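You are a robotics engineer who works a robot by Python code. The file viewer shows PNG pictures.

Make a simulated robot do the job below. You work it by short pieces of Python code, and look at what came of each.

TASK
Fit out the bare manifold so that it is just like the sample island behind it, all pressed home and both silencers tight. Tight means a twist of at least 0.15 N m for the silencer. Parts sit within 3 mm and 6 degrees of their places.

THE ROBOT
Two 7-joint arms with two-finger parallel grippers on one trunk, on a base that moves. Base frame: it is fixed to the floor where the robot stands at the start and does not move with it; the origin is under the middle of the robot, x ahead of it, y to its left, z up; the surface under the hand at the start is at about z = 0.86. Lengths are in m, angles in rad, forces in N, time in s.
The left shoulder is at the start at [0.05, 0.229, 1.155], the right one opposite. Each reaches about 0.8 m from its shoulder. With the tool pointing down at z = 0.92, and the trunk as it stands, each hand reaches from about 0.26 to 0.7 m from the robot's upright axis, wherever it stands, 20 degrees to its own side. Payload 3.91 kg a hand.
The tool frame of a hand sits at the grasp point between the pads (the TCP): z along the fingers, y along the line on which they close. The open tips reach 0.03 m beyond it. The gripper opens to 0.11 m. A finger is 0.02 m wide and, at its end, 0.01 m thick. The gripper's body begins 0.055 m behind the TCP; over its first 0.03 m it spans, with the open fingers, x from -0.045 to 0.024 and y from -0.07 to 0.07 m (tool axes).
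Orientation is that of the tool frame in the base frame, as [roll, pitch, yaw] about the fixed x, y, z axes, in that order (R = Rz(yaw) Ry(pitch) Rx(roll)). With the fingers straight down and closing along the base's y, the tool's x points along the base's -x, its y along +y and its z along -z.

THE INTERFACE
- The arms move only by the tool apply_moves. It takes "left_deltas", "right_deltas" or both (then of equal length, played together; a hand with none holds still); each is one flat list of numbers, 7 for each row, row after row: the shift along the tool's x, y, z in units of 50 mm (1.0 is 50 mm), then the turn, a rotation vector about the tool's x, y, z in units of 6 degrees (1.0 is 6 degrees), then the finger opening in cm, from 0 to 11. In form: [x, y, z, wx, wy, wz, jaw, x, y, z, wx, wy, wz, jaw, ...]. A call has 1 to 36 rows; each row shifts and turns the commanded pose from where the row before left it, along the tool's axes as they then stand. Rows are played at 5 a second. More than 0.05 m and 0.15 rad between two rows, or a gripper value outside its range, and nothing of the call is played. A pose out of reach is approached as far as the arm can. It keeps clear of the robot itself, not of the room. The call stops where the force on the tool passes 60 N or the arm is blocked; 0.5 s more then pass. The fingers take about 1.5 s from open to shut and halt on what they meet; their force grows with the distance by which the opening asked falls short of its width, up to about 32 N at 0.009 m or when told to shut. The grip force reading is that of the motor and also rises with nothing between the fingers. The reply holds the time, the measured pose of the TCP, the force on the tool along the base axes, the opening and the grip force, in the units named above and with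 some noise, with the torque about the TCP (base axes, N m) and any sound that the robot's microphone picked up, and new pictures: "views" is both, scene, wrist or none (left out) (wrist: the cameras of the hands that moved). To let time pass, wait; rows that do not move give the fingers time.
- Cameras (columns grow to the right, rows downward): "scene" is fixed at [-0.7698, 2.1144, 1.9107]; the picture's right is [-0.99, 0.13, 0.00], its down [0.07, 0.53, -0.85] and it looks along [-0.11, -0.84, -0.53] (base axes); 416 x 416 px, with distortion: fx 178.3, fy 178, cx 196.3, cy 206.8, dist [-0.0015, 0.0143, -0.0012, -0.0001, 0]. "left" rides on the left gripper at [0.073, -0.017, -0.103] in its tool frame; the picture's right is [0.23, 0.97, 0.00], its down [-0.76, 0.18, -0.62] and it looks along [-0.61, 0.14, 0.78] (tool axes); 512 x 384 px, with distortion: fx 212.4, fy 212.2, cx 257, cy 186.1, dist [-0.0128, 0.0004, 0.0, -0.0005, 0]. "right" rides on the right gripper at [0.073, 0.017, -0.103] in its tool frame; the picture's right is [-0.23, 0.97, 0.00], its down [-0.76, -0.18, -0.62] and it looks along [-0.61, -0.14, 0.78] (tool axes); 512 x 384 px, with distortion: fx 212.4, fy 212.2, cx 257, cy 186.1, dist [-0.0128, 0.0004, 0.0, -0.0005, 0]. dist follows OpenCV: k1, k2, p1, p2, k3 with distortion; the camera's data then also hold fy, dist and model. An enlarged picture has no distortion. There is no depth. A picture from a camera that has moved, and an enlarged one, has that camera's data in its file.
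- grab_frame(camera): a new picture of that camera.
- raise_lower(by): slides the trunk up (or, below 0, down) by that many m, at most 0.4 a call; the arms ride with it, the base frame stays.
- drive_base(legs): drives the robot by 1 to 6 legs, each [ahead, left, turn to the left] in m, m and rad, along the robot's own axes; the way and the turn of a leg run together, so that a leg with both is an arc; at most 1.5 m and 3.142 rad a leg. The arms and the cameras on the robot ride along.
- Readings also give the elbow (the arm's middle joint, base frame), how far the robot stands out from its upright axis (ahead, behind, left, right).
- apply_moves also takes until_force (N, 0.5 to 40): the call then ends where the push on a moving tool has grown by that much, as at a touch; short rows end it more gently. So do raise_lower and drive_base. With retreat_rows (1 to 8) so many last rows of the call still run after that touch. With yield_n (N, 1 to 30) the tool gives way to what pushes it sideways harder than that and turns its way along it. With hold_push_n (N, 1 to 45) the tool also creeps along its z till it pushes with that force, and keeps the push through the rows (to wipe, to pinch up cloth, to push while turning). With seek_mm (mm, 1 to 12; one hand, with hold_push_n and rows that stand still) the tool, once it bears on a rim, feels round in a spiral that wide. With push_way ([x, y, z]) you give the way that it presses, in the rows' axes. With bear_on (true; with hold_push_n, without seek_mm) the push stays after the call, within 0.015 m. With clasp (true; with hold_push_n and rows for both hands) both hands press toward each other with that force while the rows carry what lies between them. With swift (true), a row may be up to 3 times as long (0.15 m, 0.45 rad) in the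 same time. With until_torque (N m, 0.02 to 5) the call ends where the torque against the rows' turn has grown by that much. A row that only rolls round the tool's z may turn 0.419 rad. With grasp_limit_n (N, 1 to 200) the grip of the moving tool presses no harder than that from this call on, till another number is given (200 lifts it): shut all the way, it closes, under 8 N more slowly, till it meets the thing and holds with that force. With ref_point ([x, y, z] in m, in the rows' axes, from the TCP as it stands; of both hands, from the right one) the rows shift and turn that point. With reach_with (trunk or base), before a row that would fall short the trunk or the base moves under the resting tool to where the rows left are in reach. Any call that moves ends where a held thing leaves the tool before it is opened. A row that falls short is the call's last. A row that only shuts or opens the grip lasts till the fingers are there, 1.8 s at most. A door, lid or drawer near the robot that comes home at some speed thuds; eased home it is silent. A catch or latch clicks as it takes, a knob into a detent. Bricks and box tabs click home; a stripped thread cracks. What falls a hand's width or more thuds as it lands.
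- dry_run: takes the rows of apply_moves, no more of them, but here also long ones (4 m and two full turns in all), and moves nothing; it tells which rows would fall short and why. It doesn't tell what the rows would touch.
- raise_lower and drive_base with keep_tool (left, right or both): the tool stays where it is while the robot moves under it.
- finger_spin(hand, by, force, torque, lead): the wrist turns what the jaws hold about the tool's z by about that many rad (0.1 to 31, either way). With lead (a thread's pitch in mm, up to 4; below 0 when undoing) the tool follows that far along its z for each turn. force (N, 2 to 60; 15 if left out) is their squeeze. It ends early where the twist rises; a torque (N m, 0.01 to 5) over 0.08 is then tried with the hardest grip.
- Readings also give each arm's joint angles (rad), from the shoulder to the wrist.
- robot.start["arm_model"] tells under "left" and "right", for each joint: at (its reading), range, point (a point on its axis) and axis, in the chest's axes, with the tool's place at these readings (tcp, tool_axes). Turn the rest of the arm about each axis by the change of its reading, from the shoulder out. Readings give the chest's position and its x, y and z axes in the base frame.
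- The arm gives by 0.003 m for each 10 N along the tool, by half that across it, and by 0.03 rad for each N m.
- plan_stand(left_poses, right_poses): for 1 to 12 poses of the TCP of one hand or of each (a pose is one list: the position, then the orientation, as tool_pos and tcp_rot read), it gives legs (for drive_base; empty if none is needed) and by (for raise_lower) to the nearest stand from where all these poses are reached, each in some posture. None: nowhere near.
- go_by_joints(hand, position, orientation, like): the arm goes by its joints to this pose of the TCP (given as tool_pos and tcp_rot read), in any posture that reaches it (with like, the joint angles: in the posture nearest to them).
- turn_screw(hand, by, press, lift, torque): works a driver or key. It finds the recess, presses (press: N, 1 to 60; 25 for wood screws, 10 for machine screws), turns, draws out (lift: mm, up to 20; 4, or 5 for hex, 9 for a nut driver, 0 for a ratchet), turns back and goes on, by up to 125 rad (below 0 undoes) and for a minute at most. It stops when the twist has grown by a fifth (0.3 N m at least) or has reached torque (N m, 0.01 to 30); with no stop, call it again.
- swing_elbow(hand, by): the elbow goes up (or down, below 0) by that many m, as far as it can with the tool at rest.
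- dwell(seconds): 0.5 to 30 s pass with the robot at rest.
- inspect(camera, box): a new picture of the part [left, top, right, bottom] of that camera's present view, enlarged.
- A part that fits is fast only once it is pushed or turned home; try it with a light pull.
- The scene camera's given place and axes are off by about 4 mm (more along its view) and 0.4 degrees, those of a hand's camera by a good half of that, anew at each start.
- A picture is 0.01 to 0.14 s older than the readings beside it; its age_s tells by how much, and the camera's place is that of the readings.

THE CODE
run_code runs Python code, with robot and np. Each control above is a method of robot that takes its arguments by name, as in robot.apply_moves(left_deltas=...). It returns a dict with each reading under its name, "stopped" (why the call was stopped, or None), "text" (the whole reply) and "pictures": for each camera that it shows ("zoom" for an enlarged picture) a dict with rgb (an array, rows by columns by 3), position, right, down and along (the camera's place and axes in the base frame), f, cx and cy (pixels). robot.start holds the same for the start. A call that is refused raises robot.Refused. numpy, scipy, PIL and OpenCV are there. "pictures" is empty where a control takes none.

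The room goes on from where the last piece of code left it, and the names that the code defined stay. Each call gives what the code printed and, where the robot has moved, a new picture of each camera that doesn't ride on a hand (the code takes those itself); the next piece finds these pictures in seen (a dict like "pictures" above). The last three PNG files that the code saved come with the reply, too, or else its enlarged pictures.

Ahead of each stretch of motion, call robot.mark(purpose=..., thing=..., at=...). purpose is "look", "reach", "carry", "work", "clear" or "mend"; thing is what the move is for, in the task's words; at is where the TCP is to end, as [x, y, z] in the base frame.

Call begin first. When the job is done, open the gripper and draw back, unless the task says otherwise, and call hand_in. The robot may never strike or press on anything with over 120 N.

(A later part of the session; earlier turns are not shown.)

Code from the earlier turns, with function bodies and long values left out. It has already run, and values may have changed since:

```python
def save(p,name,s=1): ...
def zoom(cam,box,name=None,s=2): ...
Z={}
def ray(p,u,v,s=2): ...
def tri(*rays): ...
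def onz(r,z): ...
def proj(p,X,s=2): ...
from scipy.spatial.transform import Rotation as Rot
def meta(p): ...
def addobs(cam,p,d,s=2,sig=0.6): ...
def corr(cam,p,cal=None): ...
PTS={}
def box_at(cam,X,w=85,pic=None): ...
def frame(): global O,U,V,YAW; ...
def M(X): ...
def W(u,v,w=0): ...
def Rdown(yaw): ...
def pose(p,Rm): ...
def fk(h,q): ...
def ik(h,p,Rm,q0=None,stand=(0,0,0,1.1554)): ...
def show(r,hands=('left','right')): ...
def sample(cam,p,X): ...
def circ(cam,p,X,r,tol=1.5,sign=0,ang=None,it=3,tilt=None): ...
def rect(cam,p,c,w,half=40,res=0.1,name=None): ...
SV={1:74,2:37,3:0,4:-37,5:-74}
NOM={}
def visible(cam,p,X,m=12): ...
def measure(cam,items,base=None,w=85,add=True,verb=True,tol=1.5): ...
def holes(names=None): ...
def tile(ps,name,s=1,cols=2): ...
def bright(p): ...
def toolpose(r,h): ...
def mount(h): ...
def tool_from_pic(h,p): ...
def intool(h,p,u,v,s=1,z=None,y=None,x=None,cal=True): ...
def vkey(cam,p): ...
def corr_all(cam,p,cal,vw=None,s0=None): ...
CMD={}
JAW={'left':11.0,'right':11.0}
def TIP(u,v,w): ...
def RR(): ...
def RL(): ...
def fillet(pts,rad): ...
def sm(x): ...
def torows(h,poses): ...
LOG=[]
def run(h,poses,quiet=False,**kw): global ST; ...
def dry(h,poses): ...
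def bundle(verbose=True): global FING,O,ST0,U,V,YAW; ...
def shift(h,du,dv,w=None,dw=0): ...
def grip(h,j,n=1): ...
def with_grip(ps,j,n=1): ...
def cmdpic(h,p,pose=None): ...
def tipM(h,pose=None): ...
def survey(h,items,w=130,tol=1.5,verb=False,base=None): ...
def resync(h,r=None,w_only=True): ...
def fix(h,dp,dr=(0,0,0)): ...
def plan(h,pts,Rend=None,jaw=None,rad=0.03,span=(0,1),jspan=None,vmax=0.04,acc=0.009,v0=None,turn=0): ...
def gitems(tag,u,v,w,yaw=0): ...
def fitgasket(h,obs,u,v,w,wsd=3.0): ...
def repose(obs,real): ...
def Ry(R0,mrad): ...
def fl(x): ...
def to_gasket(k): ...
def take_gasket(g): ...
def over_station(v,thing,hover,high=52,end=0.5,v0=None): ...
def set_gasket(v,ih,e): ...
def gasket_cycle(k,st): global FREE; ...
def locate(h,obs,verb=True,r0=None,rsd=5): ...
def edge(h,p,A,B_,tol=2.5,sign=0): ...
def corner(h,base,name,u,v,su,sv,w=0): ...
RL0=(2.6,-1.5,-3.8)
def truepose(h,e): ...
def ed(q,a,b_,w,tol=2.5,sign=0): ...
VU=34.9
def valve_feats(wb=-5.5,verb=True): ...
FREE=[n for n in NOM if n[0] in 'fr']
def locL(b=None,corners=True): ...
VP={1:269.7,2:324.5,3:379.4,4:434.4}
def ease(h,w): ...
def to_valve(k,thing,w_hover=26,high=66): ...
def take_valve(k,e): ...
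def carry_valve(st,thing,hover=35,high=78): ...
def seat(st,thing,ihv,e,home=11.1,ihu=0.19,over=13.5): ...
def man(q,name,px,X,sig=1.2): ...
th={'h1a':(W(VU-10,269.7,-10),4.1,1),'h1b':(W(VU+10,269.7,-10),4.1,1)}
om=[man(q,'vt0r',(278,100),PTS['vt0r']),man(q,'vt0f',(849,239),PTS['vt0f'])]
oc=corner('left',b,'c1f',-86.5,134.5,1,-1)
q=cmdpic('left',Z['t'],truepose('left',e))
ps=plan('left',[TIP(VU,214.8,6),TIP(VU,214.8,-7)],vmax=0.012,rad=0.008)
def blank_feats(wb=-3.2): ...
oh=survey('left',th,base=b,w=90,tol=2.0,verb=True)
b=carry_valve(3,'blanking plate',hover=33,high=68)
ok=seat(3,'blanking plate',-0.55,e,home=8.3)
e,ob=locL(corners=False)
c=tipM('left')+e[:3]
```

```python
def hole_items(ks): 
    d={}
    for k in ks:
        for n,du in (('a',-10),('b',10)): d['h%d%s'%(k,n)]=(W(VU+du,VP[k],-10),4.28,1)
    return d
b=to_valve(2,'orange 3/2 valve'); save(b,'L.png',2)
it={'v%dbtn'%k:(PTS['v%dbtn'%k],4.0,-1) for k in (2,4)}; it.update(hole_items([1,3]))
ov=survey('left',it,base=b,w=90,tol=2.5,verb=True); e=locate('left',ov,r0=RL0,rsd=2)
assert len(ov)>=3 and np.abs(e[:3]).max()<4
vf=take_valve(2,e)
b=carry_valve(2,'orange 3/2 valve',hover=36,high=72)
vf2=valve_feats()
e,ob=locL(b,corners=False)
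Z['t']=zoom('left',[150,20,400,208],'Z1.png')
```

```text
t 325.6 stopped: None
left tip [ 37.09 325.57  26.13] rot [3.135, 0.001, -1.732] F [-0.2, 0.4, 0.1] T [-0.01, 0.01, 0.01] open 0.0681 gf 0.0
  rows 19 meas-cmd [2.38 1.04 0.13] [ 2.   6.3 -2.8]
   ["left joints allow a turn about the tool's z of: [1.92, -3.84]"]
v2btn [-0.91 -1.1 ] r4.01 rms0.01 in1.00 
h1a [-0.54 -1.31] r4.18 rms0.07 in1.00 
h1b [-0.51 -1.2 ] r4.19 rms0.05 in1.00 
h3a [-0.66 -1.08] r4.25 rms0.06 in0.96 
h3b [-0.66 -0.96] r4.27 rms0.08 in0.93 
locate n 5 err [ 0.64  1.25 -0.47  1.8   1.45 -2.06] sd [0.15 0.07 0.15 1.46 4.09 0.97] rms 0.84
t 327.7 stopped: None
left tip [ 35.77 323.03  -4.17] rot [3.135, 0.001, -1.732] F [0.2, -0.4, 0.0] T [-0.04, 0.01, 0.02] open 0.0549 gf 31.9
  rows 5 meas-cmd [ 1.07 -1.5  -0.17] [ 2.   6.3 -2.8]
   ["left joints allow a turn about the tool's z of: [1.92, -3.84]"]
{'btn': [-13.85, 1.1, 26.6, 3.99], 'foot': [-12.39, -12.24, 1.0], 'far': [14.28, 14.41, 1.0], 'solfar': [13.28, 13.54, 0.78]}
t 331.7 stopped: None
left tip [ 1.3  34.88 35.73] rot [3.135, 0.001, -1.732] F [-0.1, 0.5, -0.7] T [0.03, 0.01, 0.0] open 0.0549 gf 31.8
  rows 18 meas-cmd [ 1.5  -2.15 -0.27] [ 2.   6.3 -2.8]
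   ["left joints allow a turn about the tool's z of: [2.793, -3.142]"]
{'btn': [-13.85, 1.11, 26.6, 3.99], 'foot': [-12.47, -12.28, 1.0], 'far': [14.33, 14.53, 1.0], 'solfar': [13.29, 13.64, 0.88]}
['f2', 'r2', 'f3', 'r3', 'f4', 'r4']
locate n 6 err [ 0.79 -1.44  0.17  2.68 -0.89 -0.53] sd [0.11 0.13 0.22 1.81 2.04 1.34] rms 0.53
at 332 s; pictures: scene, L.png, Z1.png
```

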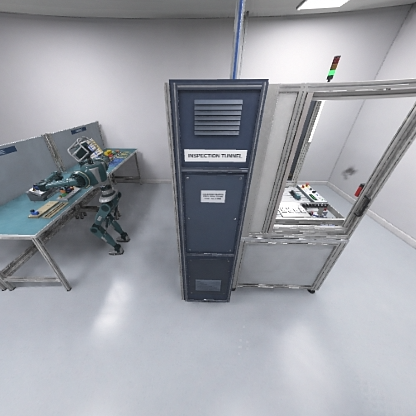

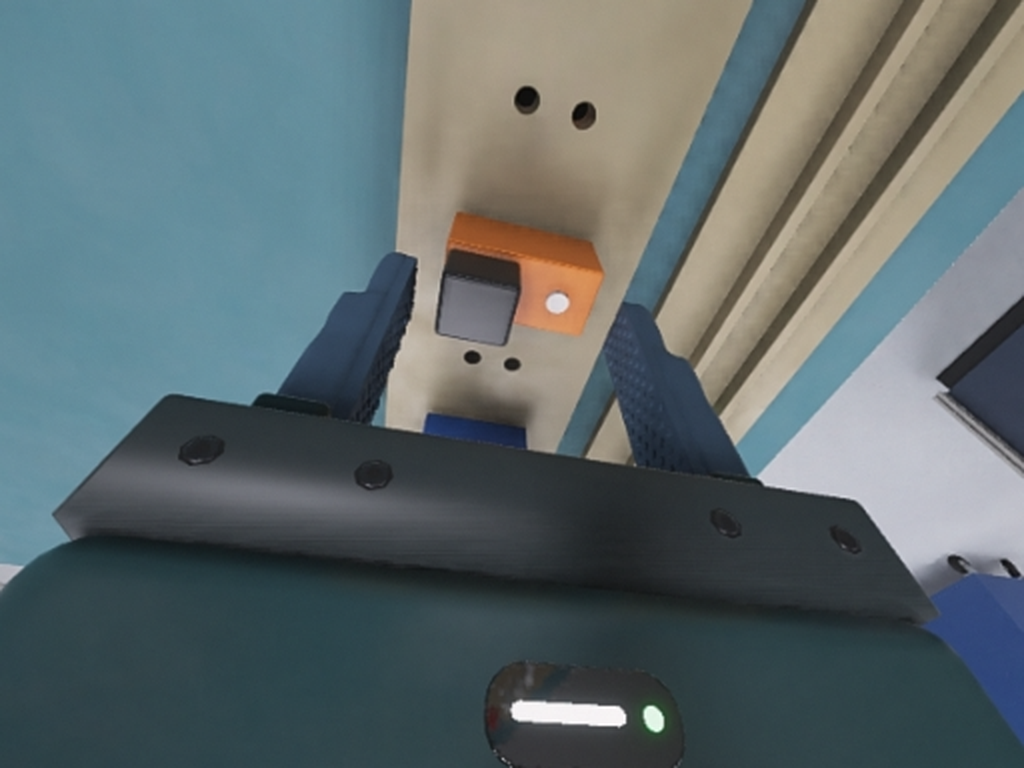

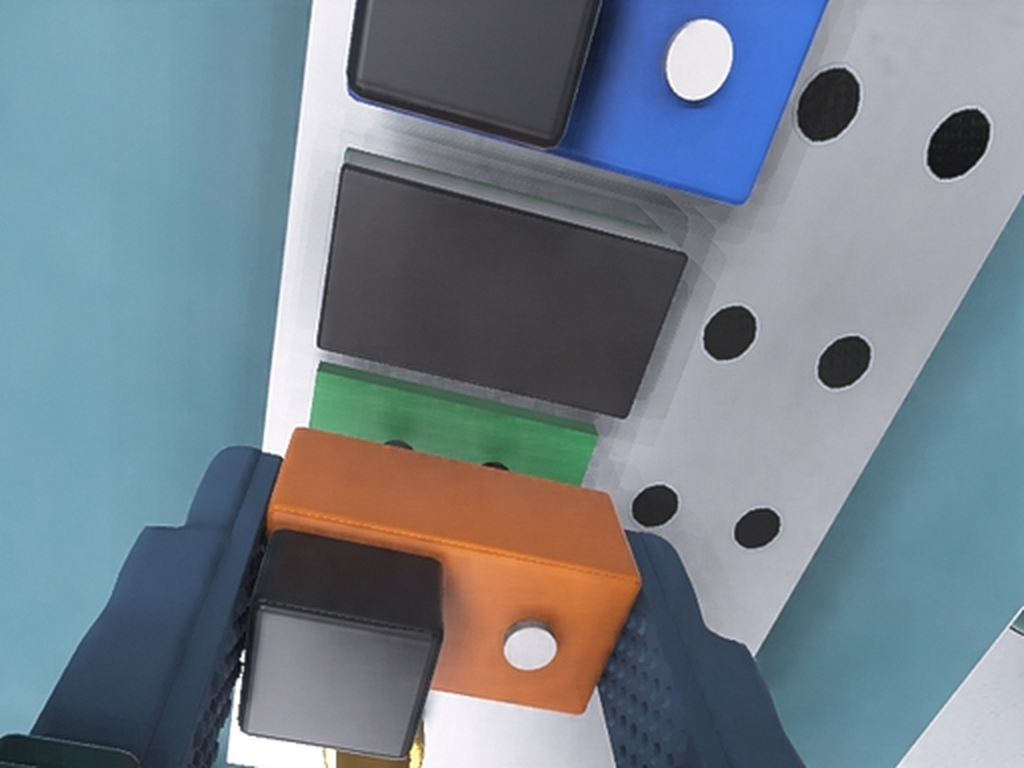

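```python
ok=seat(2,'orange 3/2 valve',0.85,e,home=10.8)
print('snap',ok)
e,ob=locL(corners=False); c=tipM('left')+e[:3]; print('tip',c); vf2=valve_feats()
Z['S']=zoom('scene',[54,178,78,202],'Z2.png')
```

```text
t 333.1 stopped: stopped in row 4 (left hand): the force on the tool changed by as much as was asked; the commanded pose now lies on the row's line, as far along as the tool got
left tip [-0.18 37.51 28.43] rot [3.137, -0.001, -1.732] F [-0.1, -0.3, 1.0] T [0.0, -0.02, 0.01] open 0.0549 gf 32.3
  rows 4 meas-cmd [0.15 1.39 9.63] [-0.3  4.7 -2.8]
   ["left joints allow a turn about the tool's z of: [2.793, -3.316]", "stopped in row 4 (left hand): the force on the tool changed by as much as was asked; the commanded pose now lies on the row's line, as far along as the tool got"]
stopped early [-0.19   36.15   28.6943]
snap False
['f2', 'r2', 'f3', 'r3', 'f4', 'r4']
locate n 6 err [-0.79  1.17  0.55  2.68 -0.82 -0.65] sd [0.1  0.12 0.2  1.8  2.06 1.29] rms 0.52
tip [-0.9788 37.3232 29.2468]
{'btn': [-13.85, 1.11, 26.6, 3.99], 'foot': [-12.45, -12.3, 1.0], 'far': [14.33, 14.54, 1.0], 'solfar': [13.29, 13.63, 0.8]}
at 333 s; pictures: scene, Z2.png
```

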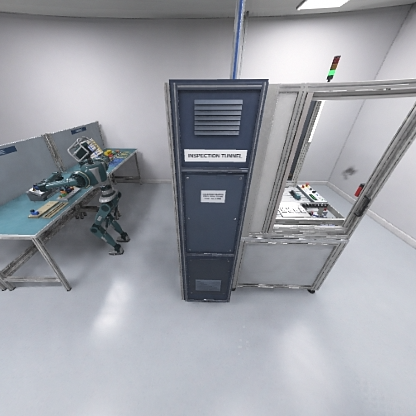

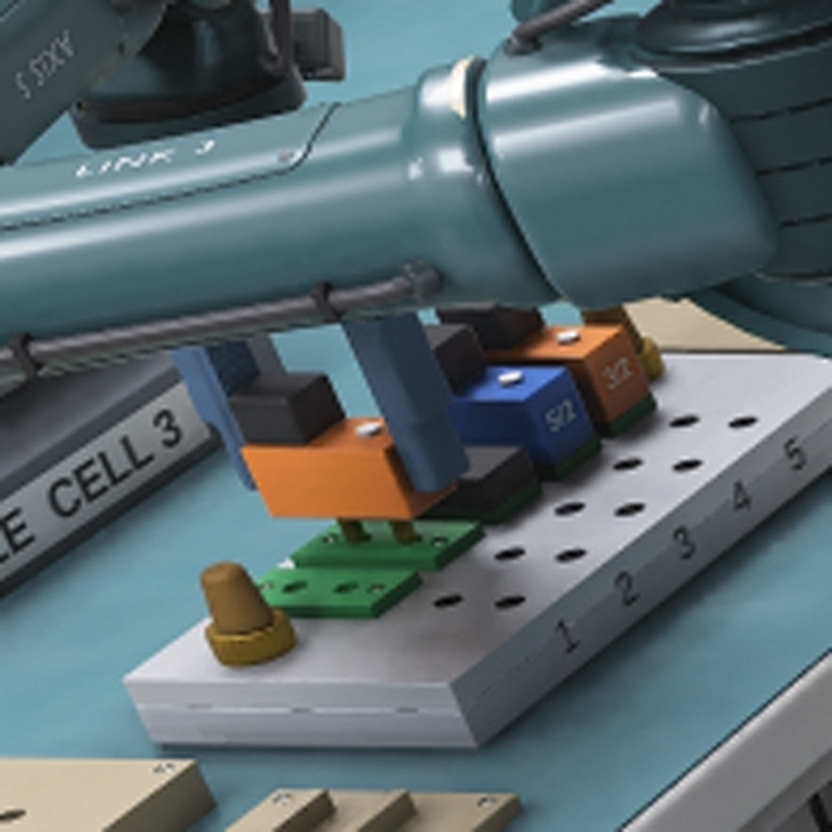

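```python
import re,ast
def parse(t):
    d={}
    for l in t.split('\n'):
        if ': ' in l:
            k,v=l.split(': ',1)
            try: d[k]=ast.literal_eval(v)
            except: pass
    return d
D=[parse(t) for t in LOG]; D=[d for d in D if d['clock']>221]
RP=np.array([M(d['right_tool_pos']) for d in D]); CP=np.array([M(d['chest position']) for d in D]); BP=np.array([d['robot x, y, heading'] for d in D])*1000
for d,a,c_,b_ in zip(D,RP-RP.mean(0),CP-CP.mean(0),BP-BP.mean(0)): print(d['clock'],np.round(a,1),np.round(c_,1),np.round(b_,1),d['right_joint angles'])
```

```text
221.8 [ 0.  -0.2 -0.4] [-1.  -0.7 -2.8] [0. 0. 0.] [1.435, 1.379, -1.485, 2.03, -1.621, 1.546, -2.487]
223.6 [ 0.2 -0.  -0.1] [-1.1 -0.6 -2.8] [0. 0. 0.] [1.436, 1.379, -1.485, 2.03, -1.621, 1.548, -2.485]
227.8 [ 0.3  0.  -0.1] [ 0.3  0.2 -1. ] [0. 0. 0.] [1.433, 1.377, -1.487, 2.028, -1.623, 1.543, -2.485]
229.5 [ 0.1 -0.  -0.2] [ 0.2  0.2 -1.1] [0. 0. 0.] [1.433, 1.379, -1.487, 2.028, -1.623, 1.545, -2.485]
233.7 [ 0.2 -0.  -0.1] [ 0.3  0.3 -1.3] [0. 0. 0.] [1.433, 1.379, -1.487, 2.028, -1.623, 1.545, -2.485]
235.5 [ 0.2 -0.  -0.2] [ 0.3  0.3 -1.3] [0. 0. 0.] [1.433, 1.379, -1.487, 2.028, -1.623, 1.545, -2.485]
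239.6 [ 0.2 -0.  -0.1] [ 0.3  0.3 -1.4] [0. 0. 0.] [1.431, 1.379, -1.484, 2.028, -1.623, 1.545, -2.485]
241.3 [ 0.1 -0.  -0.2] [ 0.2  0.3 -1.5] [0. 0. 0.] [1.431, 1.379, -1.484, 2.028, -1.623, 1.545, -2.485]
245.4 [ 0.2  0.1 -0.1] [ 0.3  0.3 -0.5] [0. 0. 0.] [1.429, 1.377, -1.485, 2.028, -1.625, 1.543, -2.485]
247.1 [ 0.2 -0.  -0.1] [ 0.3  0.2 -0.5] [0. 0. 0.] [1.429, 1.377, -1.485, 2.028, -1.625, 1.543, -2.485]
251.0 [ 0.2 -0.  -0.1] [ 1.2 -0.8 -3.3] [0. 0. 0.] [1.428, 1.379, -1.473, 2.03, -1.621, 1.552, -2.485]
252.5 [ 0.2 -0.  -0.2] [ 1.2 -0.8 -3.3] [ 0.  -0.1  0. ] [1.428, 1.379, -1.473, 2.03, -1.621, 1.552, -2.485]
253.9 [ 0.1 -0.  -0.2] [ 1.1 -0.9 -3.3] [0. 0. 0.] [1.428, 1.379, -1.473, 2.03, -1.62, 1.553, -2.485]
257.9 [ 0.2 -0.  -0.5] [ 1.4 -0.9 -2.9] [0. 0. 0.] [1.428, 1.377, -1.473, 2.03, -1.621, 1.552, -2.485]
259.5 [ 0.2 -0.  -0.1] [ 1.2 -0.8 -2.9] [0. 0. 0.] [1.428, 1.379, -1.473, 2.03, -1.621, 1.552, -2.485]
263.4 [ 0.2 -0.  -0.1] [0.2 0.1 2.8] [0. 0. 0.] [1.388, 1.377, -1.449, 2.028, -1.635, 1.541, -2.487]
265.2 [ 0.1 -0.  -0.1] [0.1 0.2 2.7] [ 0.  -0.1  0. ] [1.388, 1.377, -1.449, 2.028, -1.635, 1.541, -2.487]
269.2 [ 0.3  0.  -0.1] [0.2 0.2 4.9] [0. 0. 0.] [1.382, 1.375, -1.452, 2.026, -1.641, 1.534, -2.485]
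270.9 [ 0.2 -0.  -0.1] [0.2 0.2 4.9] [0. 0. 0.] [1.382, 1.375, -1.452, 2.026, -1.639, 1.534, -2.485]
274.6 [ 0.2 -0.1 -0.2] [-1.2 -0.1  2.4] [0. 0. 0.] [1.37, 1.375, -1.426, 2.028, -1.635, 1.548, -2.487]
275.8 [-0.1  0.3  1. ] [-0.4  0.5  2.9] [0. 0. 0.] [1.37, 1.377, -1.426, 2.028, -1.635, 1.548, -2.487]
280.4 [0.4 0.1 0.6] [ 1.2 -0.4  0.6] [0. 0. 0.] [1.37, 1.377, -1.426, 2.028, -1.635, 1.55, -2.487]
282.5 [0.3 0.1 0.6] [ 1.2 -0.4  0.6] [0. 0. 0.] [1.37, 1.377, -1.426, 2.028, -1.635, 1.55, -2.487]
286.8 [0.4 0.1 0.5] [-0.8  0.1 -1.3] [0. 0. 0.] [1.382, 1.377, -1.428, 2.03, -1.628, 1.557, -2.487]
289.0 [0.3 0.1 0.6] [-0.9  0.1 -1.4] [ 0.  -0.1  0. ] [1.382, 1.377, -1.428, 2.03, -1.628, 1.557, -2.487]
290.8 [-0.4  1.6  1.4] [-1.9 -0.1 -1.9] [ 0.  -0.1  0. ] [1.382, 1.377, -1.429, 2.028, -1.63, 1.555, -2.487]
291.5 [-0.1  0.5 -0.7] [-1.  -0.4 -2.9] [ 0.  -0.1  0. ] [1.384, 1.377, -1.428, 2.03, -1.628, 1.557, -2.487]
297.0 [-0.2  0.3 -0.9] [-0.2  1.2  2.3] [0. 0. 0.] [1.377, 1.377, -1.433, 2.028, -1.635, 1.546, -2.487]
299.2 [-0.2  0.4 -0.9] [-0.2  1.2  2.2] [0. 0. 0.] [1.377, 1.377, -1.433, 2.028, -1.635, 1.546, -2.487]
303.9 [-0.1  0.4 -0.9] [-0.1  1.2  2.1] [0. 0. 0.] [1.361, 1.375, -1.415, 2.028, -1.637, 1.55, -2.487]
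305.0 [-0.2  0.5 -0.7] [-0.3  1.2  2.1] [0. 0. 0.] [1.361, 1.375, -1.415, 2.028, -1.637, 1.55, -2.487]
306.5 [-1.5  0.2  0.9] [-2.5 -0.   0.6] [0. 0. 0.] [1.36, 1.375, -1.415, 2.028, -1.637, 1.548, -2.487]
307.4 [ 0.  -0.8 -0.3] [ 0.5  0.9 -0.3] [ 0.  -0.1  0. ] [1.361, 1.375, -1.414, 2.028, -1.635, 1.552, -2.487]
312.0 [-0.2 -0.8 -0.3] [0.1 0.9 0.1] [0. 0. 0.] [1.361, 1.375, -1.415, 2.028, -1.635, 1.55, -2.487]
314.1 [-0.3 -0.8 -0.3] [-0.9  0.1  3.4] [0. 0. 0.] [1.356, 1.375, -1.419, 2.028, -1.641, 1.545, -2.487]
317.8 [-0.3 -0.9 -0.3] [ 0.5 -0.6  1.5] [0. 0. 0.] [1.323, 1.375, -1.379, 2.028, -1.642, 1.555, -2.487]
318.9 [-0.3 -0.9 -0.4] [ 0.5 -0.7  1.5] [ 0.  -0.1  0. ] [1.323, 1.375, -1.379, 2.028, -1.642, 1.553, -2.487]
320.5 [-0.8  0.6  1.2] [-1.4  0.   3.3] [0. 0. 0.] [1.321, 1.375, -1.379, 2.028, -1.644, 1.552, -2.487]
321.2 [ 0.1 -0.4  0.4] [ 0.3 -0.2  1.2] [ 0.  -0.1  0. ] [1.325, 1.375, -1.377, 2.028, -1.642, 1.555, -2.487]
325.6 [-0.1 -0.1  0.5] [0.9 0.1 3.6] [0. 0. 0.] [1.321, 1.374, -1.379, 2.028, -1.644, 1.552, -2.487]
327.7 [-0.1 -0.1  0.5] [ 0.1 -0.6 -2.4] [0. 0. 0.] [1.325, 1.375, -1.361, 2.03, -1.634, 1.571, -2.487]
331.7 [ 0.  -0.1  0.4] [ 0.1 -0.7 -1.9] [0. 0. 0.] [1.319, 1.375, -1.358, 2.03, -1.635, 1.571, -2.487]
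333.1 [-0.2 -0.2  0.5] [-0.  -0.6 -1.9] [ 0.  -0.1  0. ] [1.319, 1.375, -1.356, 2.03, -1.635, 1.571, -2.487]
at 333 s; pictures: none, as the robot has not moved
```

```python
def seat(st,thing,ihv,e,home=11.1,ihu=0.19,over=13.5,gain=0.6,first=None):
    v=SV[st]; fix('left',[e[0]*gain,e[1]*gain,e[2]]); w0=tipM('left')[2]
    ps=plan('left',[TIP(-ihu,v-ihv,min(w0-2,home+21) if first is None else w0+first),TIP(-ihu,v-ihv,home+8)],rad=0.002 if first is None else 0.0005,vmax=0.004)
    r=run('left',ps,until_force=10)
    if r['stopped']:
        resync('left'); print('stopped early',tipM('left')); return False
    robot.mark(purpose='work',thing=thing,at=fl(TIP(0,v,home)))
    ps=plan('left',[shift('left',0,0,home-over)],vmax=0.004)
    r=run('left',ps,until_force=34); snap='snap' in r['text']
    if r['stopped']: resync('left')
    else: r=ease('left',home-0.5)
    return snap
ok=seat(2,'orange 3/2 valve',0.85,e,home=10.8,gain=0.9,first=0.6)
print('snap',ok)
e,ob=locL(corners=False); c=tipM('left')+e[:3]; print('tip',c); vf2=valve_feats()
Z['S']=zoom('scene',[54,178,78,202],'Z2.png')
```

```text
t 334.2 stopped: None
left tip [ 1.99 35.39 20.43] rot [3.137, 0.001, -1.732] F [-0.8, 0.2, 2.8] T [0.05, -0.03, -0.02] open 0.0549 gf 31.8
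  rows 4 meas-cmd [ 2.32 -0.79  1.63] [ 1.7  4.4 -2.8]
   ["left joints allow a turn about the tool's z of: [2.793, -3.142]"]
t 335.8 stopped: None
left tip [ 0.56 34.05  8.33] rot [-3.14, -0.001, -1.731] F [-1.8, 4.0, 25.0] T [0.13, 0.11, 0.0] open 0.0556 gf 31.9
  rows 6 meas-cmd [ 0.7  -2.07 11.03] [-1.2 -1.4 -1.8]
   ["left joints allow a turn about the tool's z of: [2.793, -3.316]", 'heard: snap']
t 336.6 stopped: None
left tip [ 0.53 33.99  8.33] rot [-3.141, -0.003, -1.731] F [1.9, -2.5, -3.6] T [-0.18, -0.16, -0.01] open 0.0551 gf 32.0
  rows 3 meas-cmd [ 0.7  -2.07 -1.97] [-3.1 -0.1 -1.8]
   ["left joints allow a turn about the tool's z of: [2.793, -3.142]"]
snap True
['f2', 'f3', 'r3', 'f4']
locate n 4 err [ 0.41 -1.09 -0.6   1.8  -1.53 -2.77] sd [0.13 0.11 0.25 1.93 1.95 1.42] rms 0.44
tip [ 0.223  35.0606  9.7017]
{'btn': [-13.65, 0.92, 26.6, 3.42], 'foot': [-15.19, -15.13, 1.0], 'far': [15.82, 15.88, 0.52], 'solfar': [12.8, 12.83, 0.2]}
at 337 s; pictures: scene, Z2.png
```

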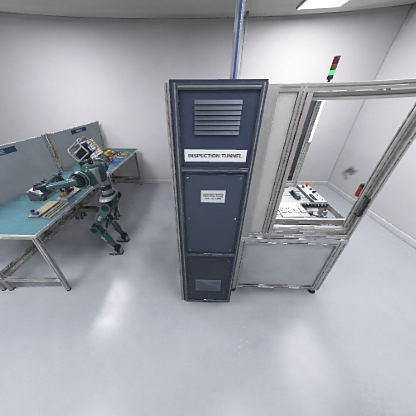

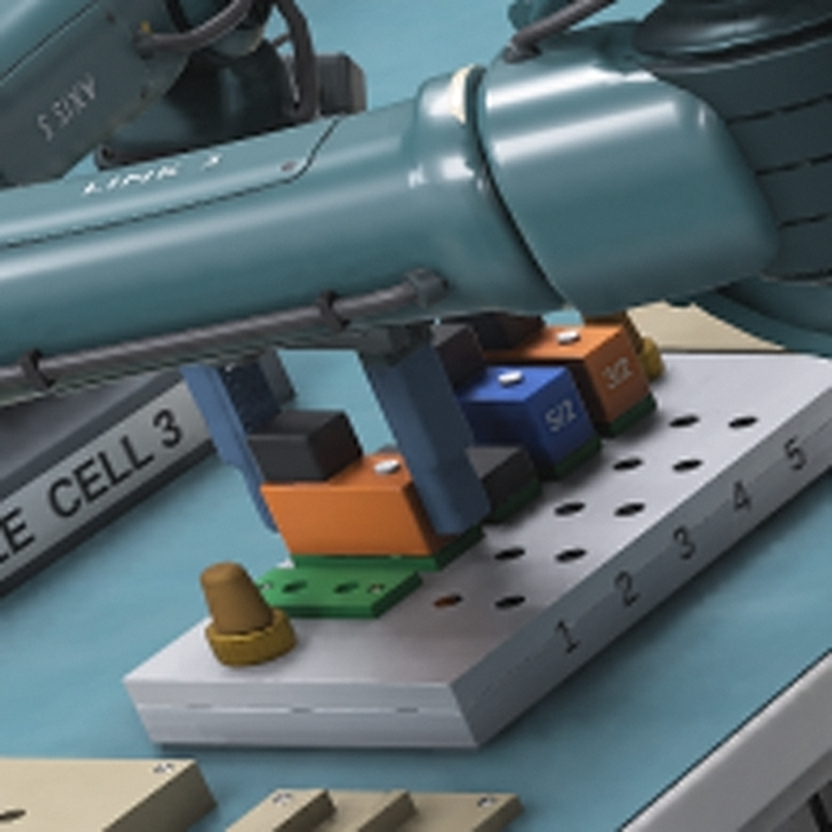

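```python
fix('left',[0,0,0])
b=to_valve(4,'blue 5/2 valve')
it={'v4btn':(PTS['v4btn'],4.0,-1)}; it.update(hole_items([2,3]))
ov=survey('left',it,base=b,w=90,tol=2.5,verb=True); e=locate('left',ov,r0=RL0,rsd=2)
assert len(ov)>=3 and np.abs(e[:3]).max()<4
vf=take_valve(4,e*[0.6,0.6,1,1,1,1])
b=carry_valve(1,'blue 5/2 valve',hover=34,high=74)
vf2=valve_feats()
e,ob=locL(b,corners=False)
Z['t']=zoom('left',[150,20,400,208],'Z1.png')
```

```text
t 341.8 stopped: None
left tip [ 35.02 433.66  25.43] rot [-3.141, 0.001, -1.731] F [-0.3, 0.3, 0.6] T [0.01, 0.01, -0.02] open 0.0681 gf 0.0
  rows 21 meas-cmd [ 0.1  -0.77 -0.57] [ 0.9 -0.7 -1.8]
   ["left joints allow a turn about the tool's z of: [1.745, -4.189]"]
v4btn [0.96 0.09] r4.02 rms0.01 in1.00 
h3a [ 0.95 -0.06] r4.19 rms0.05 in1.00 
h3b [1.04 0.02] r4.18 rms0.06 in1.00 
locate n 3 err [-0.97 -0.06 -0.13  2.91 -2.22 -2.79] sd [0.09 0.09 0.24 2.01 2.03 1.54] rms 0.35
t 343.8 stopped: None
left tip [ 36.25 433.55  -3.77] rot [-3.141, 0.001, -1.731] F [-0.7, -0.1, -0.2] T [0.03, 0.01, 0.01] open 0.0552 gf 31.7
  rows 5 meas-cmd [ 1.33 -0.88  0.23] [ 0.9 -0.7 -1.8]
   ["left joints allow a turn about the tool's z of: [1.745, -4.189]"]
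{'btn': [-13.81, 1.04, 26.6, 4.0], 'foot': [-12.47, -12.43, 1.0], 'far': [14.29, 14.35, 1.0], 'solfar': [13.06, 13.26, 0.62]}
t 348.2 stopped: None
left tip [ 1.46 72.64 34.33] rot [-3.141, 0.001, -1.731] F [-0.2, 0.4, -1.5] T [0.01, 0.0, 0.04] open 0.0552 gf 31.7
  rows 20 meas-cmd [ 1.44 -1.39  0.33] [ 0.9 -0.7 -1.8]
   ["left joints allow a turn about the tool's z of: [2.618, -3.316]"]
{'btn': [-13.82, 1.04, 26.6, 4.0], 'foot': [-12.54, -12.55, 0.57], 'far': [15.18, 15.23, 1.0], 'solfar': [13.53, 13.4, 0.68]}
['f1', 'r1', 'f2', 'r2', 'f3', 'r3']
locate n 6 err [ 0.29 -0.6  -0.32  2.65 -1.14 -1.65] sd [0.1  0.12 0.21 1.78 1.95 1.22] rms 0.34
at 348 s; pictures: scene, Z1.png
```

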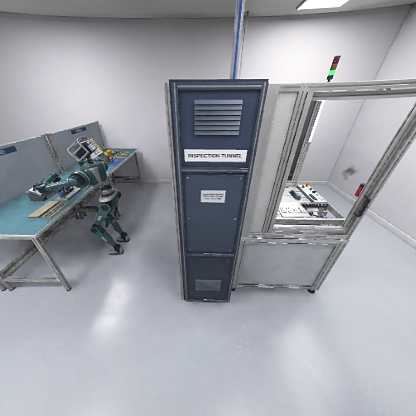

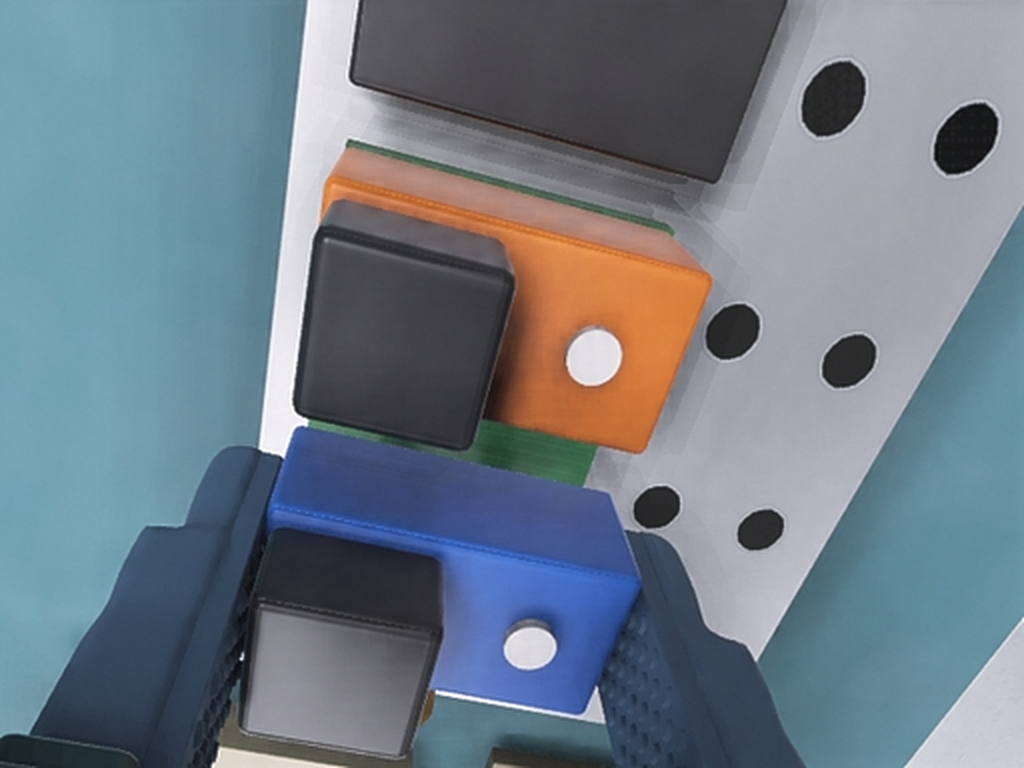

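```python
ok=seat(1,'blue 5/2 valve',0.8,e,home=11.0,gain=0.7)
print('snap',ok)
e,ob=locL(corners=False); c=tipM('left')+e[:3]; print('tip',c); vf2=valve_feats()
Z['S']=zoom('scene',[52,178,78,204],'Z2.png')
```

```text
t 349.3 stopped: None
left tip [-0.14 71.15 20.23] rot [-3.141, -0.003, -1.731] F [0.8, -1.6, 2.5] T [-0.09, -0.01, 0.01] open 0.0552 gf 32.1
  rows 4 meas-cmd [ 0.03 -1.96  1.23] [-3.1 -0.1 -1.8]
   ["left joints allow a turn about the tool's z of: [2.618, -3.316]"]
t 350.9 stopped: None
left tip [ 0.83 70.89 10.13] rot [-3.137, -0.003, -1.731] F [-0.1, 0.8, 25.0] T [0.06, 0.2, 0.04] open 0.0555 gf 32.0
  rows 6 meas-cmd [ 0.88 -2.22 12.63] [-3.7 -4.1 -1.8]
   ["left joints allow a turn about the tool's z of: [2.618, -3.316]", 'heard: snap']
t 351.8 stopped: None
left tip [ 0.84 70.85 10.13] rot [-3.137, -0.001, -1.731] F [1.7, -2.1, -3.2] T [-0.15, -0.13, -0.01] open 0.0553 gf 31.8
  rows 3 meas-cmd [ 0.9  -2.32 -0.37] [-1.7 -4.4 -1.8]
   ["left joints allow a turn about the tool's z of: [2.618, -3.316]"]
snap True
['f1', 'f2', 'r2', 'f3', 'r3']
locate n 5 err [ 0.47 -0.51  0.34  1.94 -1.58 -1.96] sd [0.1  0.09 0.23 1.85 1.92 1.24] rms 0.40
tip [ 0.2822 72.693  10.8356]
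{'btn': [-14.01, 1.64, 26.6, 4.04], 'foot': [-13.6, -13.6, 0.2], 'far': [15.15, 15.12, 1.0], 'solfar': [13.47, 13.41, 0.78]}
at 352 s; pictures: scene, Z2.png
```

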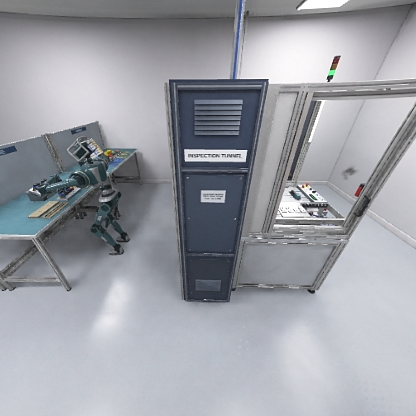

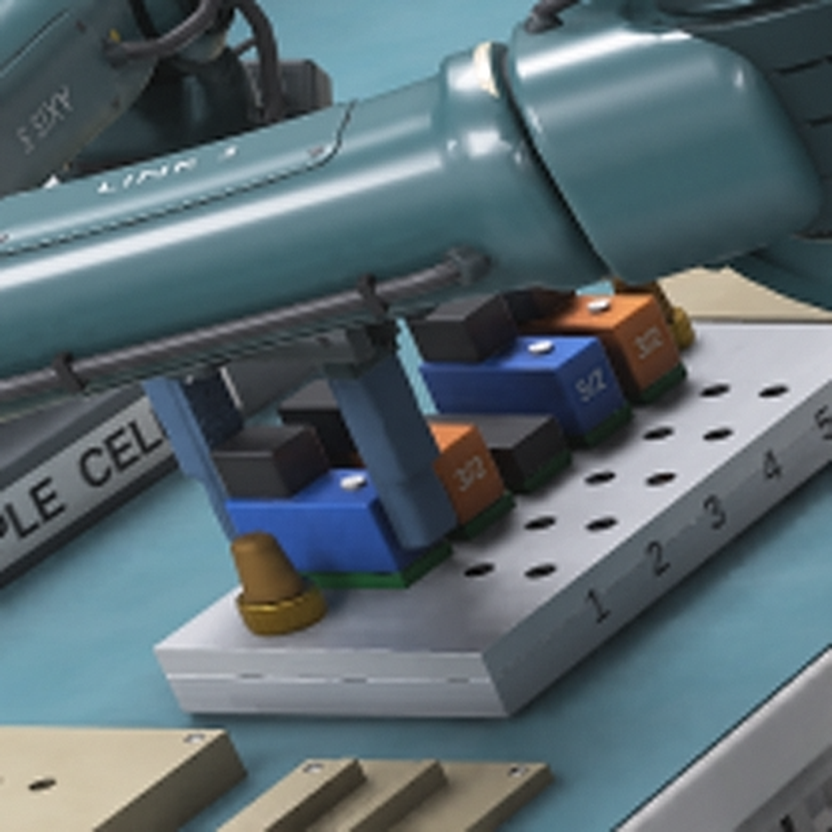

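```python
tgt=TIP(0,290,170)
robot.mark(purpose='clear',thing='blue 5/2 valve',at=fl(tgt))
op=grip('left',6.8); JAW['left']=6.8
ps=plan('left',[shift('left',0,0,110),tgt],rad=0.05)
r=run('left',op+ps)
Z['S']=zoom('scene',[52,178,82,208],'Z2.png')
b=robot.grab_frame(camera='right')['pictures']['right']
print(tipM('right'),M(tool_from_pic('right',b)[0])-[0,0,30],M(r['right_tool_pos'])-[0,0,30],r['right_tcp_rot'],Rot.from_matrix(tool_from_pic('right',b)[1]@CMD['right'][1].T).as_rotvec())
it={n:(PTS[n],2.93,0) for n in ['w0r','w1r','w2r','w0f','w1f','w2f']}
it.update({'hs0':(W(35,-259.5,-17.8),4.5,1),'hs1':(W(35,-379,-17.8),4.5,1)})
ov=survey('right',it,base=b,w=90,tol=2.0,verb=True)
Z['t']=zoom('right',[160,40,310,152],'Z1.png')
```

```text
t 355.9 stopped: None
left tip [  0.13 292.08 170.03] rot [3.136, 0.0, -1.732] F [-0.3, 0.4, -0.1] T [0.0, -0.02, 0.03] open 0.0685 gf 0.0
  rows 17 meas-cmd [0.3  2.08 0.03] [ 0.9  5.5 -2.8]
   ["left joints allow a turn about the tool's z of: [2.094, -3.665]"]
[ -39.7847 -379.8721   22.1235] [ -37.2083 -380.7928   24.3679] [ -38.5813 -382.2988   24.6335] [-3.131, -0.002, 2.981] [-0.0096  0.0035 -0.0028]
w0r [-0.71  1.34] r2.97 rms0.02 in1.00 
w1r [-1.44  0.68] r2.96 rms0.02 in1.00 
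w2r [-1.65  0.36] r2.97 rms0.05 in1.00 
w2f [-0.98  0.29] r2.95 rms0.01 in1.00 
hs0 [-2.05  0.97] r5.31 rms0.04 in1.00 BAD
hs1 [-2.2   1.36] r4.68 rms0.09 in0.58 BAD
at 356 s; pictures: scene, Z2.png, Z1.png
```

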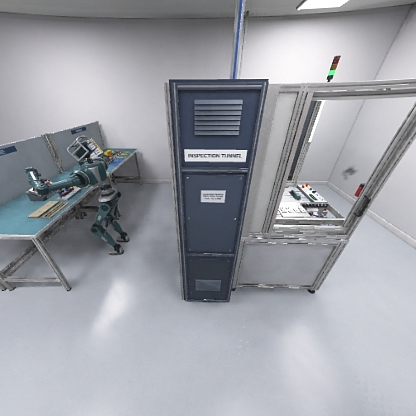

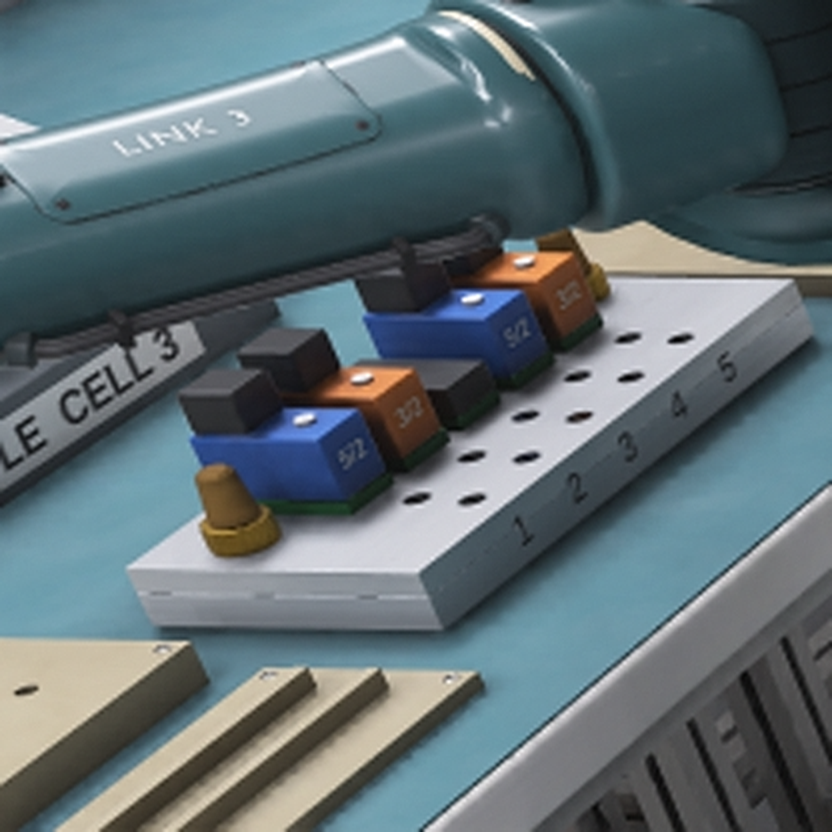

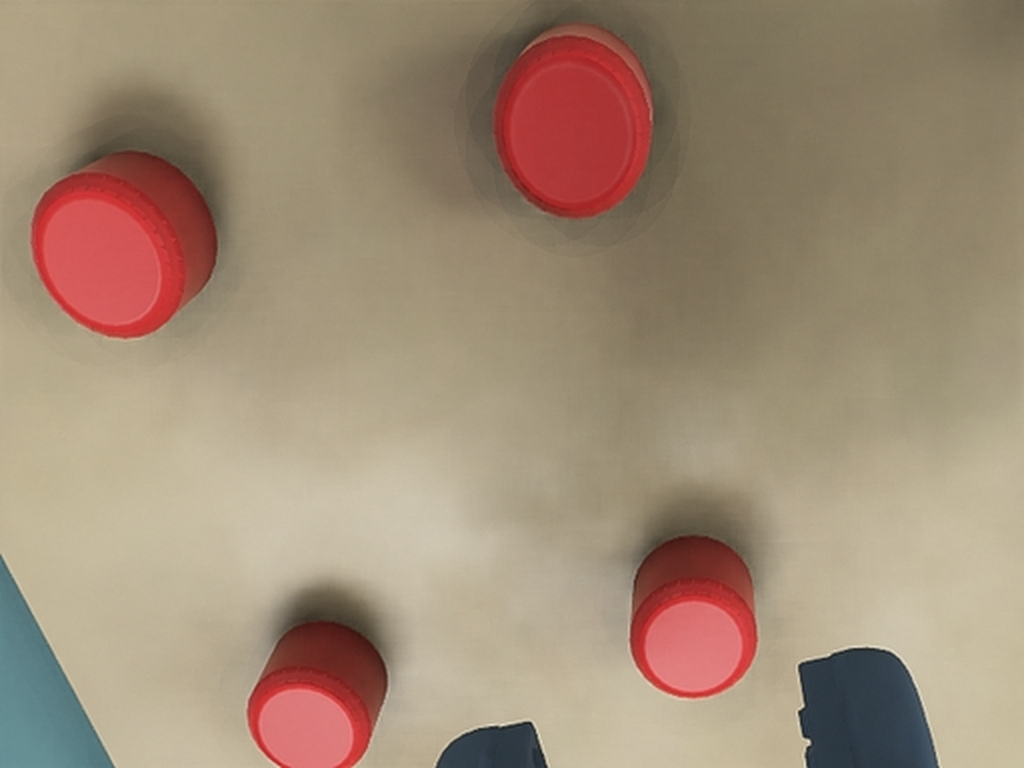

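```python
it={n:(PTS[n],2.95,0) for n in ['w0r','w1r','w2r','w0f','w1f','w2f']}
it.update({'hs0':(W(35,-259.5,-17.8),5.35,1),'hs1':(W(35,-379,-17.8),5.35,1)})
ov=survey('right',it,base=b,w=90,tol=2.6,verb=True)
e=locate('right',ov,r0=(-8,2,-2),rsd=3)
q=cmdpic('right',Z['t'],truepose('right',e))
for n in ['p0r','p0f','p1f','p1r']:
    c=M(PTS[n])
    for w in (-6,-4):
        f=circ('right',q,W(c[0],c[1],w),6.2,sign=-1,tol=1.3); print(n,w,np.round(M(f[0]),2),np.round(f[1:],2))
f=circ('right',q,W(-39.8,-379.8,-17.8),8,sign=0,tol=1.3,ang=(110,250)); print('foot',np.round(M(f[0]),2),np.round(f[1:],2))
```

```text
w0r [-0.71  1.34] r2.97 rms0.02 in1.00 
w1r [-1.44  0.68] r2.97 rms0.02 in1.00 
w2r [-1.65  0.37] r2.97 rms0.05 in1.00 
w2f [-0.98  0.29] r2.95 rms0.02 in1.00 
hs0 [-2.04  0.97] r5.31 rms0.04 in1.00 
hs1 [-2.87  1.45] r5.26 rms0.04 in1.00 
locate n 6 err [  0.68  -0.5    2.41 -15.85  -2.11  -2.99] sd [0.2  0.09 0.35 2.22 3.5  1.53] rms 1.83
p0r -6 [ -38.18 -379.52   -6.  ] [6.01 0.04 1.  ]
p0r -4 [ -39.09 -379.32   -4.  ] [5.94 0.03 1.  ]
p0f -6 [ -94.37 -379.45   -6.  ] [6.07 0.03 0.86]
p0f -4 [ -94.61 -379.25   -4.  ] [6.   0.03 0.86]
p1f -6 [ -94.34 -430.56   -6.  ] [6.05 0.03 1.  ]
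p1f -4 [ -94.58 -429.75   -4.  ] [5.97 0.03 1.  ]
p1r -6 [ -39.58 -430.09   -6.  ] [6.93 0.12 0.56]
p1r -4 [ -38.99 -429.85   -4.  ] [5.97 0.04 1.  ]
foot [ -39.94 -379.15  -17.8 ] [7.77 0.04 1.  ]
at 356 s; pictures: 528_zoom.png, 529_zoom.png, 530_zoom.png
```

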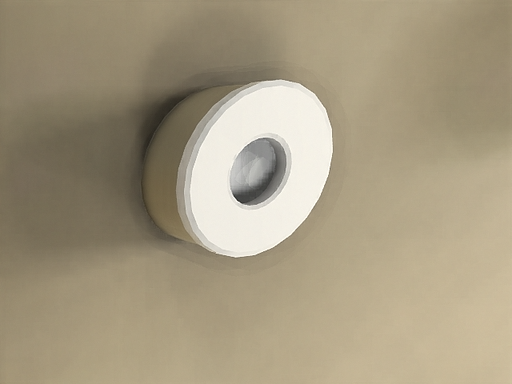

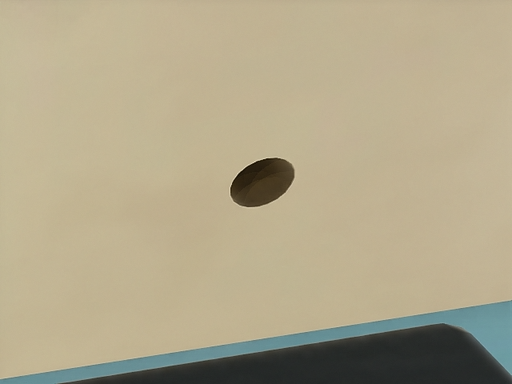

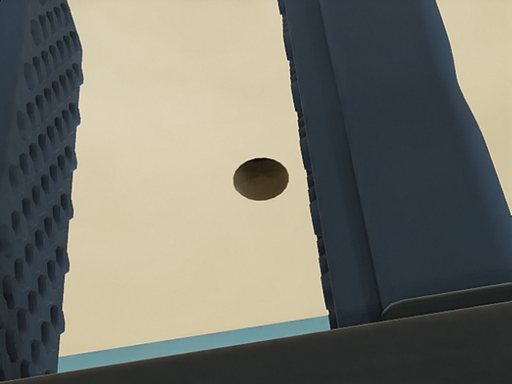

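```python
fix('right',[0.7,-0.7,2.3],(-8,2,-2.5))
PL={'p0r':(-39.7,-379.3),'p0f':(-94.7,-379.3),'p1f':(-94.7,-429.6),'p1r':(-39.7,-429.6)}
ps=plan('right',[TIP(*PL['p0r'],2),TIP(*PL['p0r'],-14.5)],RR(),vmax=0.012,rad=0.008,span=(0,0.6))
r=run('right',with_grip(ps,0.0))
def plug_feats(wb=-3.5,kind='p',name=None):
    c=tipM('right'); q=cmdpic('right',zoom('right',[215,110,305,178],name)); out={}
    if kind=='p': f=circ('right',q,W(c[0],c[1],c[2]+wb+14.5),6.0,sign=0,tol=1.2,ang=(-180,180))
    else: f=circ('right',q,W(c[0],c[1],c[2]+wb+18),2.95,sign=0,tol=1.5)
    out['top']=np.r_[M(f[0])-c,f[1:]]
    f=circ('right',q,W(c[0],c[1],c[2]+wb),7.85,sign=0,tol=1.5,ang=(125,235)); out['foot']=np.r_[M(f[0])-c,f[1:]]
    print({k:np.round(v,2).tolist() for k,v in out.items()}); return out
pf=plug_feats(name='Z1.png')
b=robot.grab_frame(camera='right')['pictures']['right']; print(M(tool_from_pic('right',b)[0])-[0,0,30])
def carry_fit(port,thing,hover=22,high=42,end=3.5):
    u,v,_=NOM[port]
    robot.mark(purpose='carry',thing=thing,at=fl(TIP(u,v,end)))
    ps=plan('right',[shift('right',0,0,high),TIP(u,v,high),TIP(u,v,hover)],RR(),rad=0.022,span=(0.2,0.9),v0=(0.016,0.012))
    r=run('right',ps)
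    return robot.grab_frame(camera='right')['pictures']['right']
b=carry_fit('r5','red plug',hover=24); save(b,'R.png',2)
pf=plug_feats()
ob=survey('right',holes(FREE),base=b,tol=2.5); print([o[2] for o in ob]); e=locate('right',ob)
Z['S']=zoom('scene',[60,178,84,202],'Z2.png')
```

```text
t 357.7 stopped: None
right tip [ -39.05 -380.87  -16.07] rot [-3.141, -0.001, 2.982] F [0.4, -0.1, -0.1] T [0.0, 0.03, -0.01] open 0.014 gf 31.9
  rows 6 meas-cmd [ 0.68 -1.55 -1.57] [-0.4  1.1 -1.1]
   ["right joints allow a turn about the tool's z of: [5.411, -0.524]"]
{'top': [0.68, -0.39, 11.0, 6.25, 0.08, 0.57], 'foot': [0.19, 0.01, -3.5, 7.92, 0.06, 0.97]}
[ -39.7836 -380.3093  -15.3531]
t 361.4 stopped: None
right tip [-47.07 -74.99  24.03] rot [-3.141, -0.003, 2.982] F [0.5, -0.1, -0.8] T [-0.02, 0.02, 0.01] open 0.014 gf 32.6
  rows 17 meas-cmd [-0.18 -0.97  0.03] [-0.1  3.1 -1.1]
   ["right joints allow a turn about the tool's z of: [4.712, -1.222]"]
{'top': [0.72, -0.48, 11.0, 6.26, 0.1, 0.77], 'foot': [-0.1, 0.05, -3.5, 7.66, 0.04, 0.77]}
['f1', 'r1', 'f2', 'r2', 'f3', 'r3', 'f4', 'r4', 'f5']
locate n 9 err [-0.18 -0.97  0.42 -2.6   1.18 -1.2 ] sd [0.12 0.05 0.25 1.63 2.96 0.67] rms 0.18
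at 361 s; pictures: scene, Z1.png, R.png, Z2.png
```

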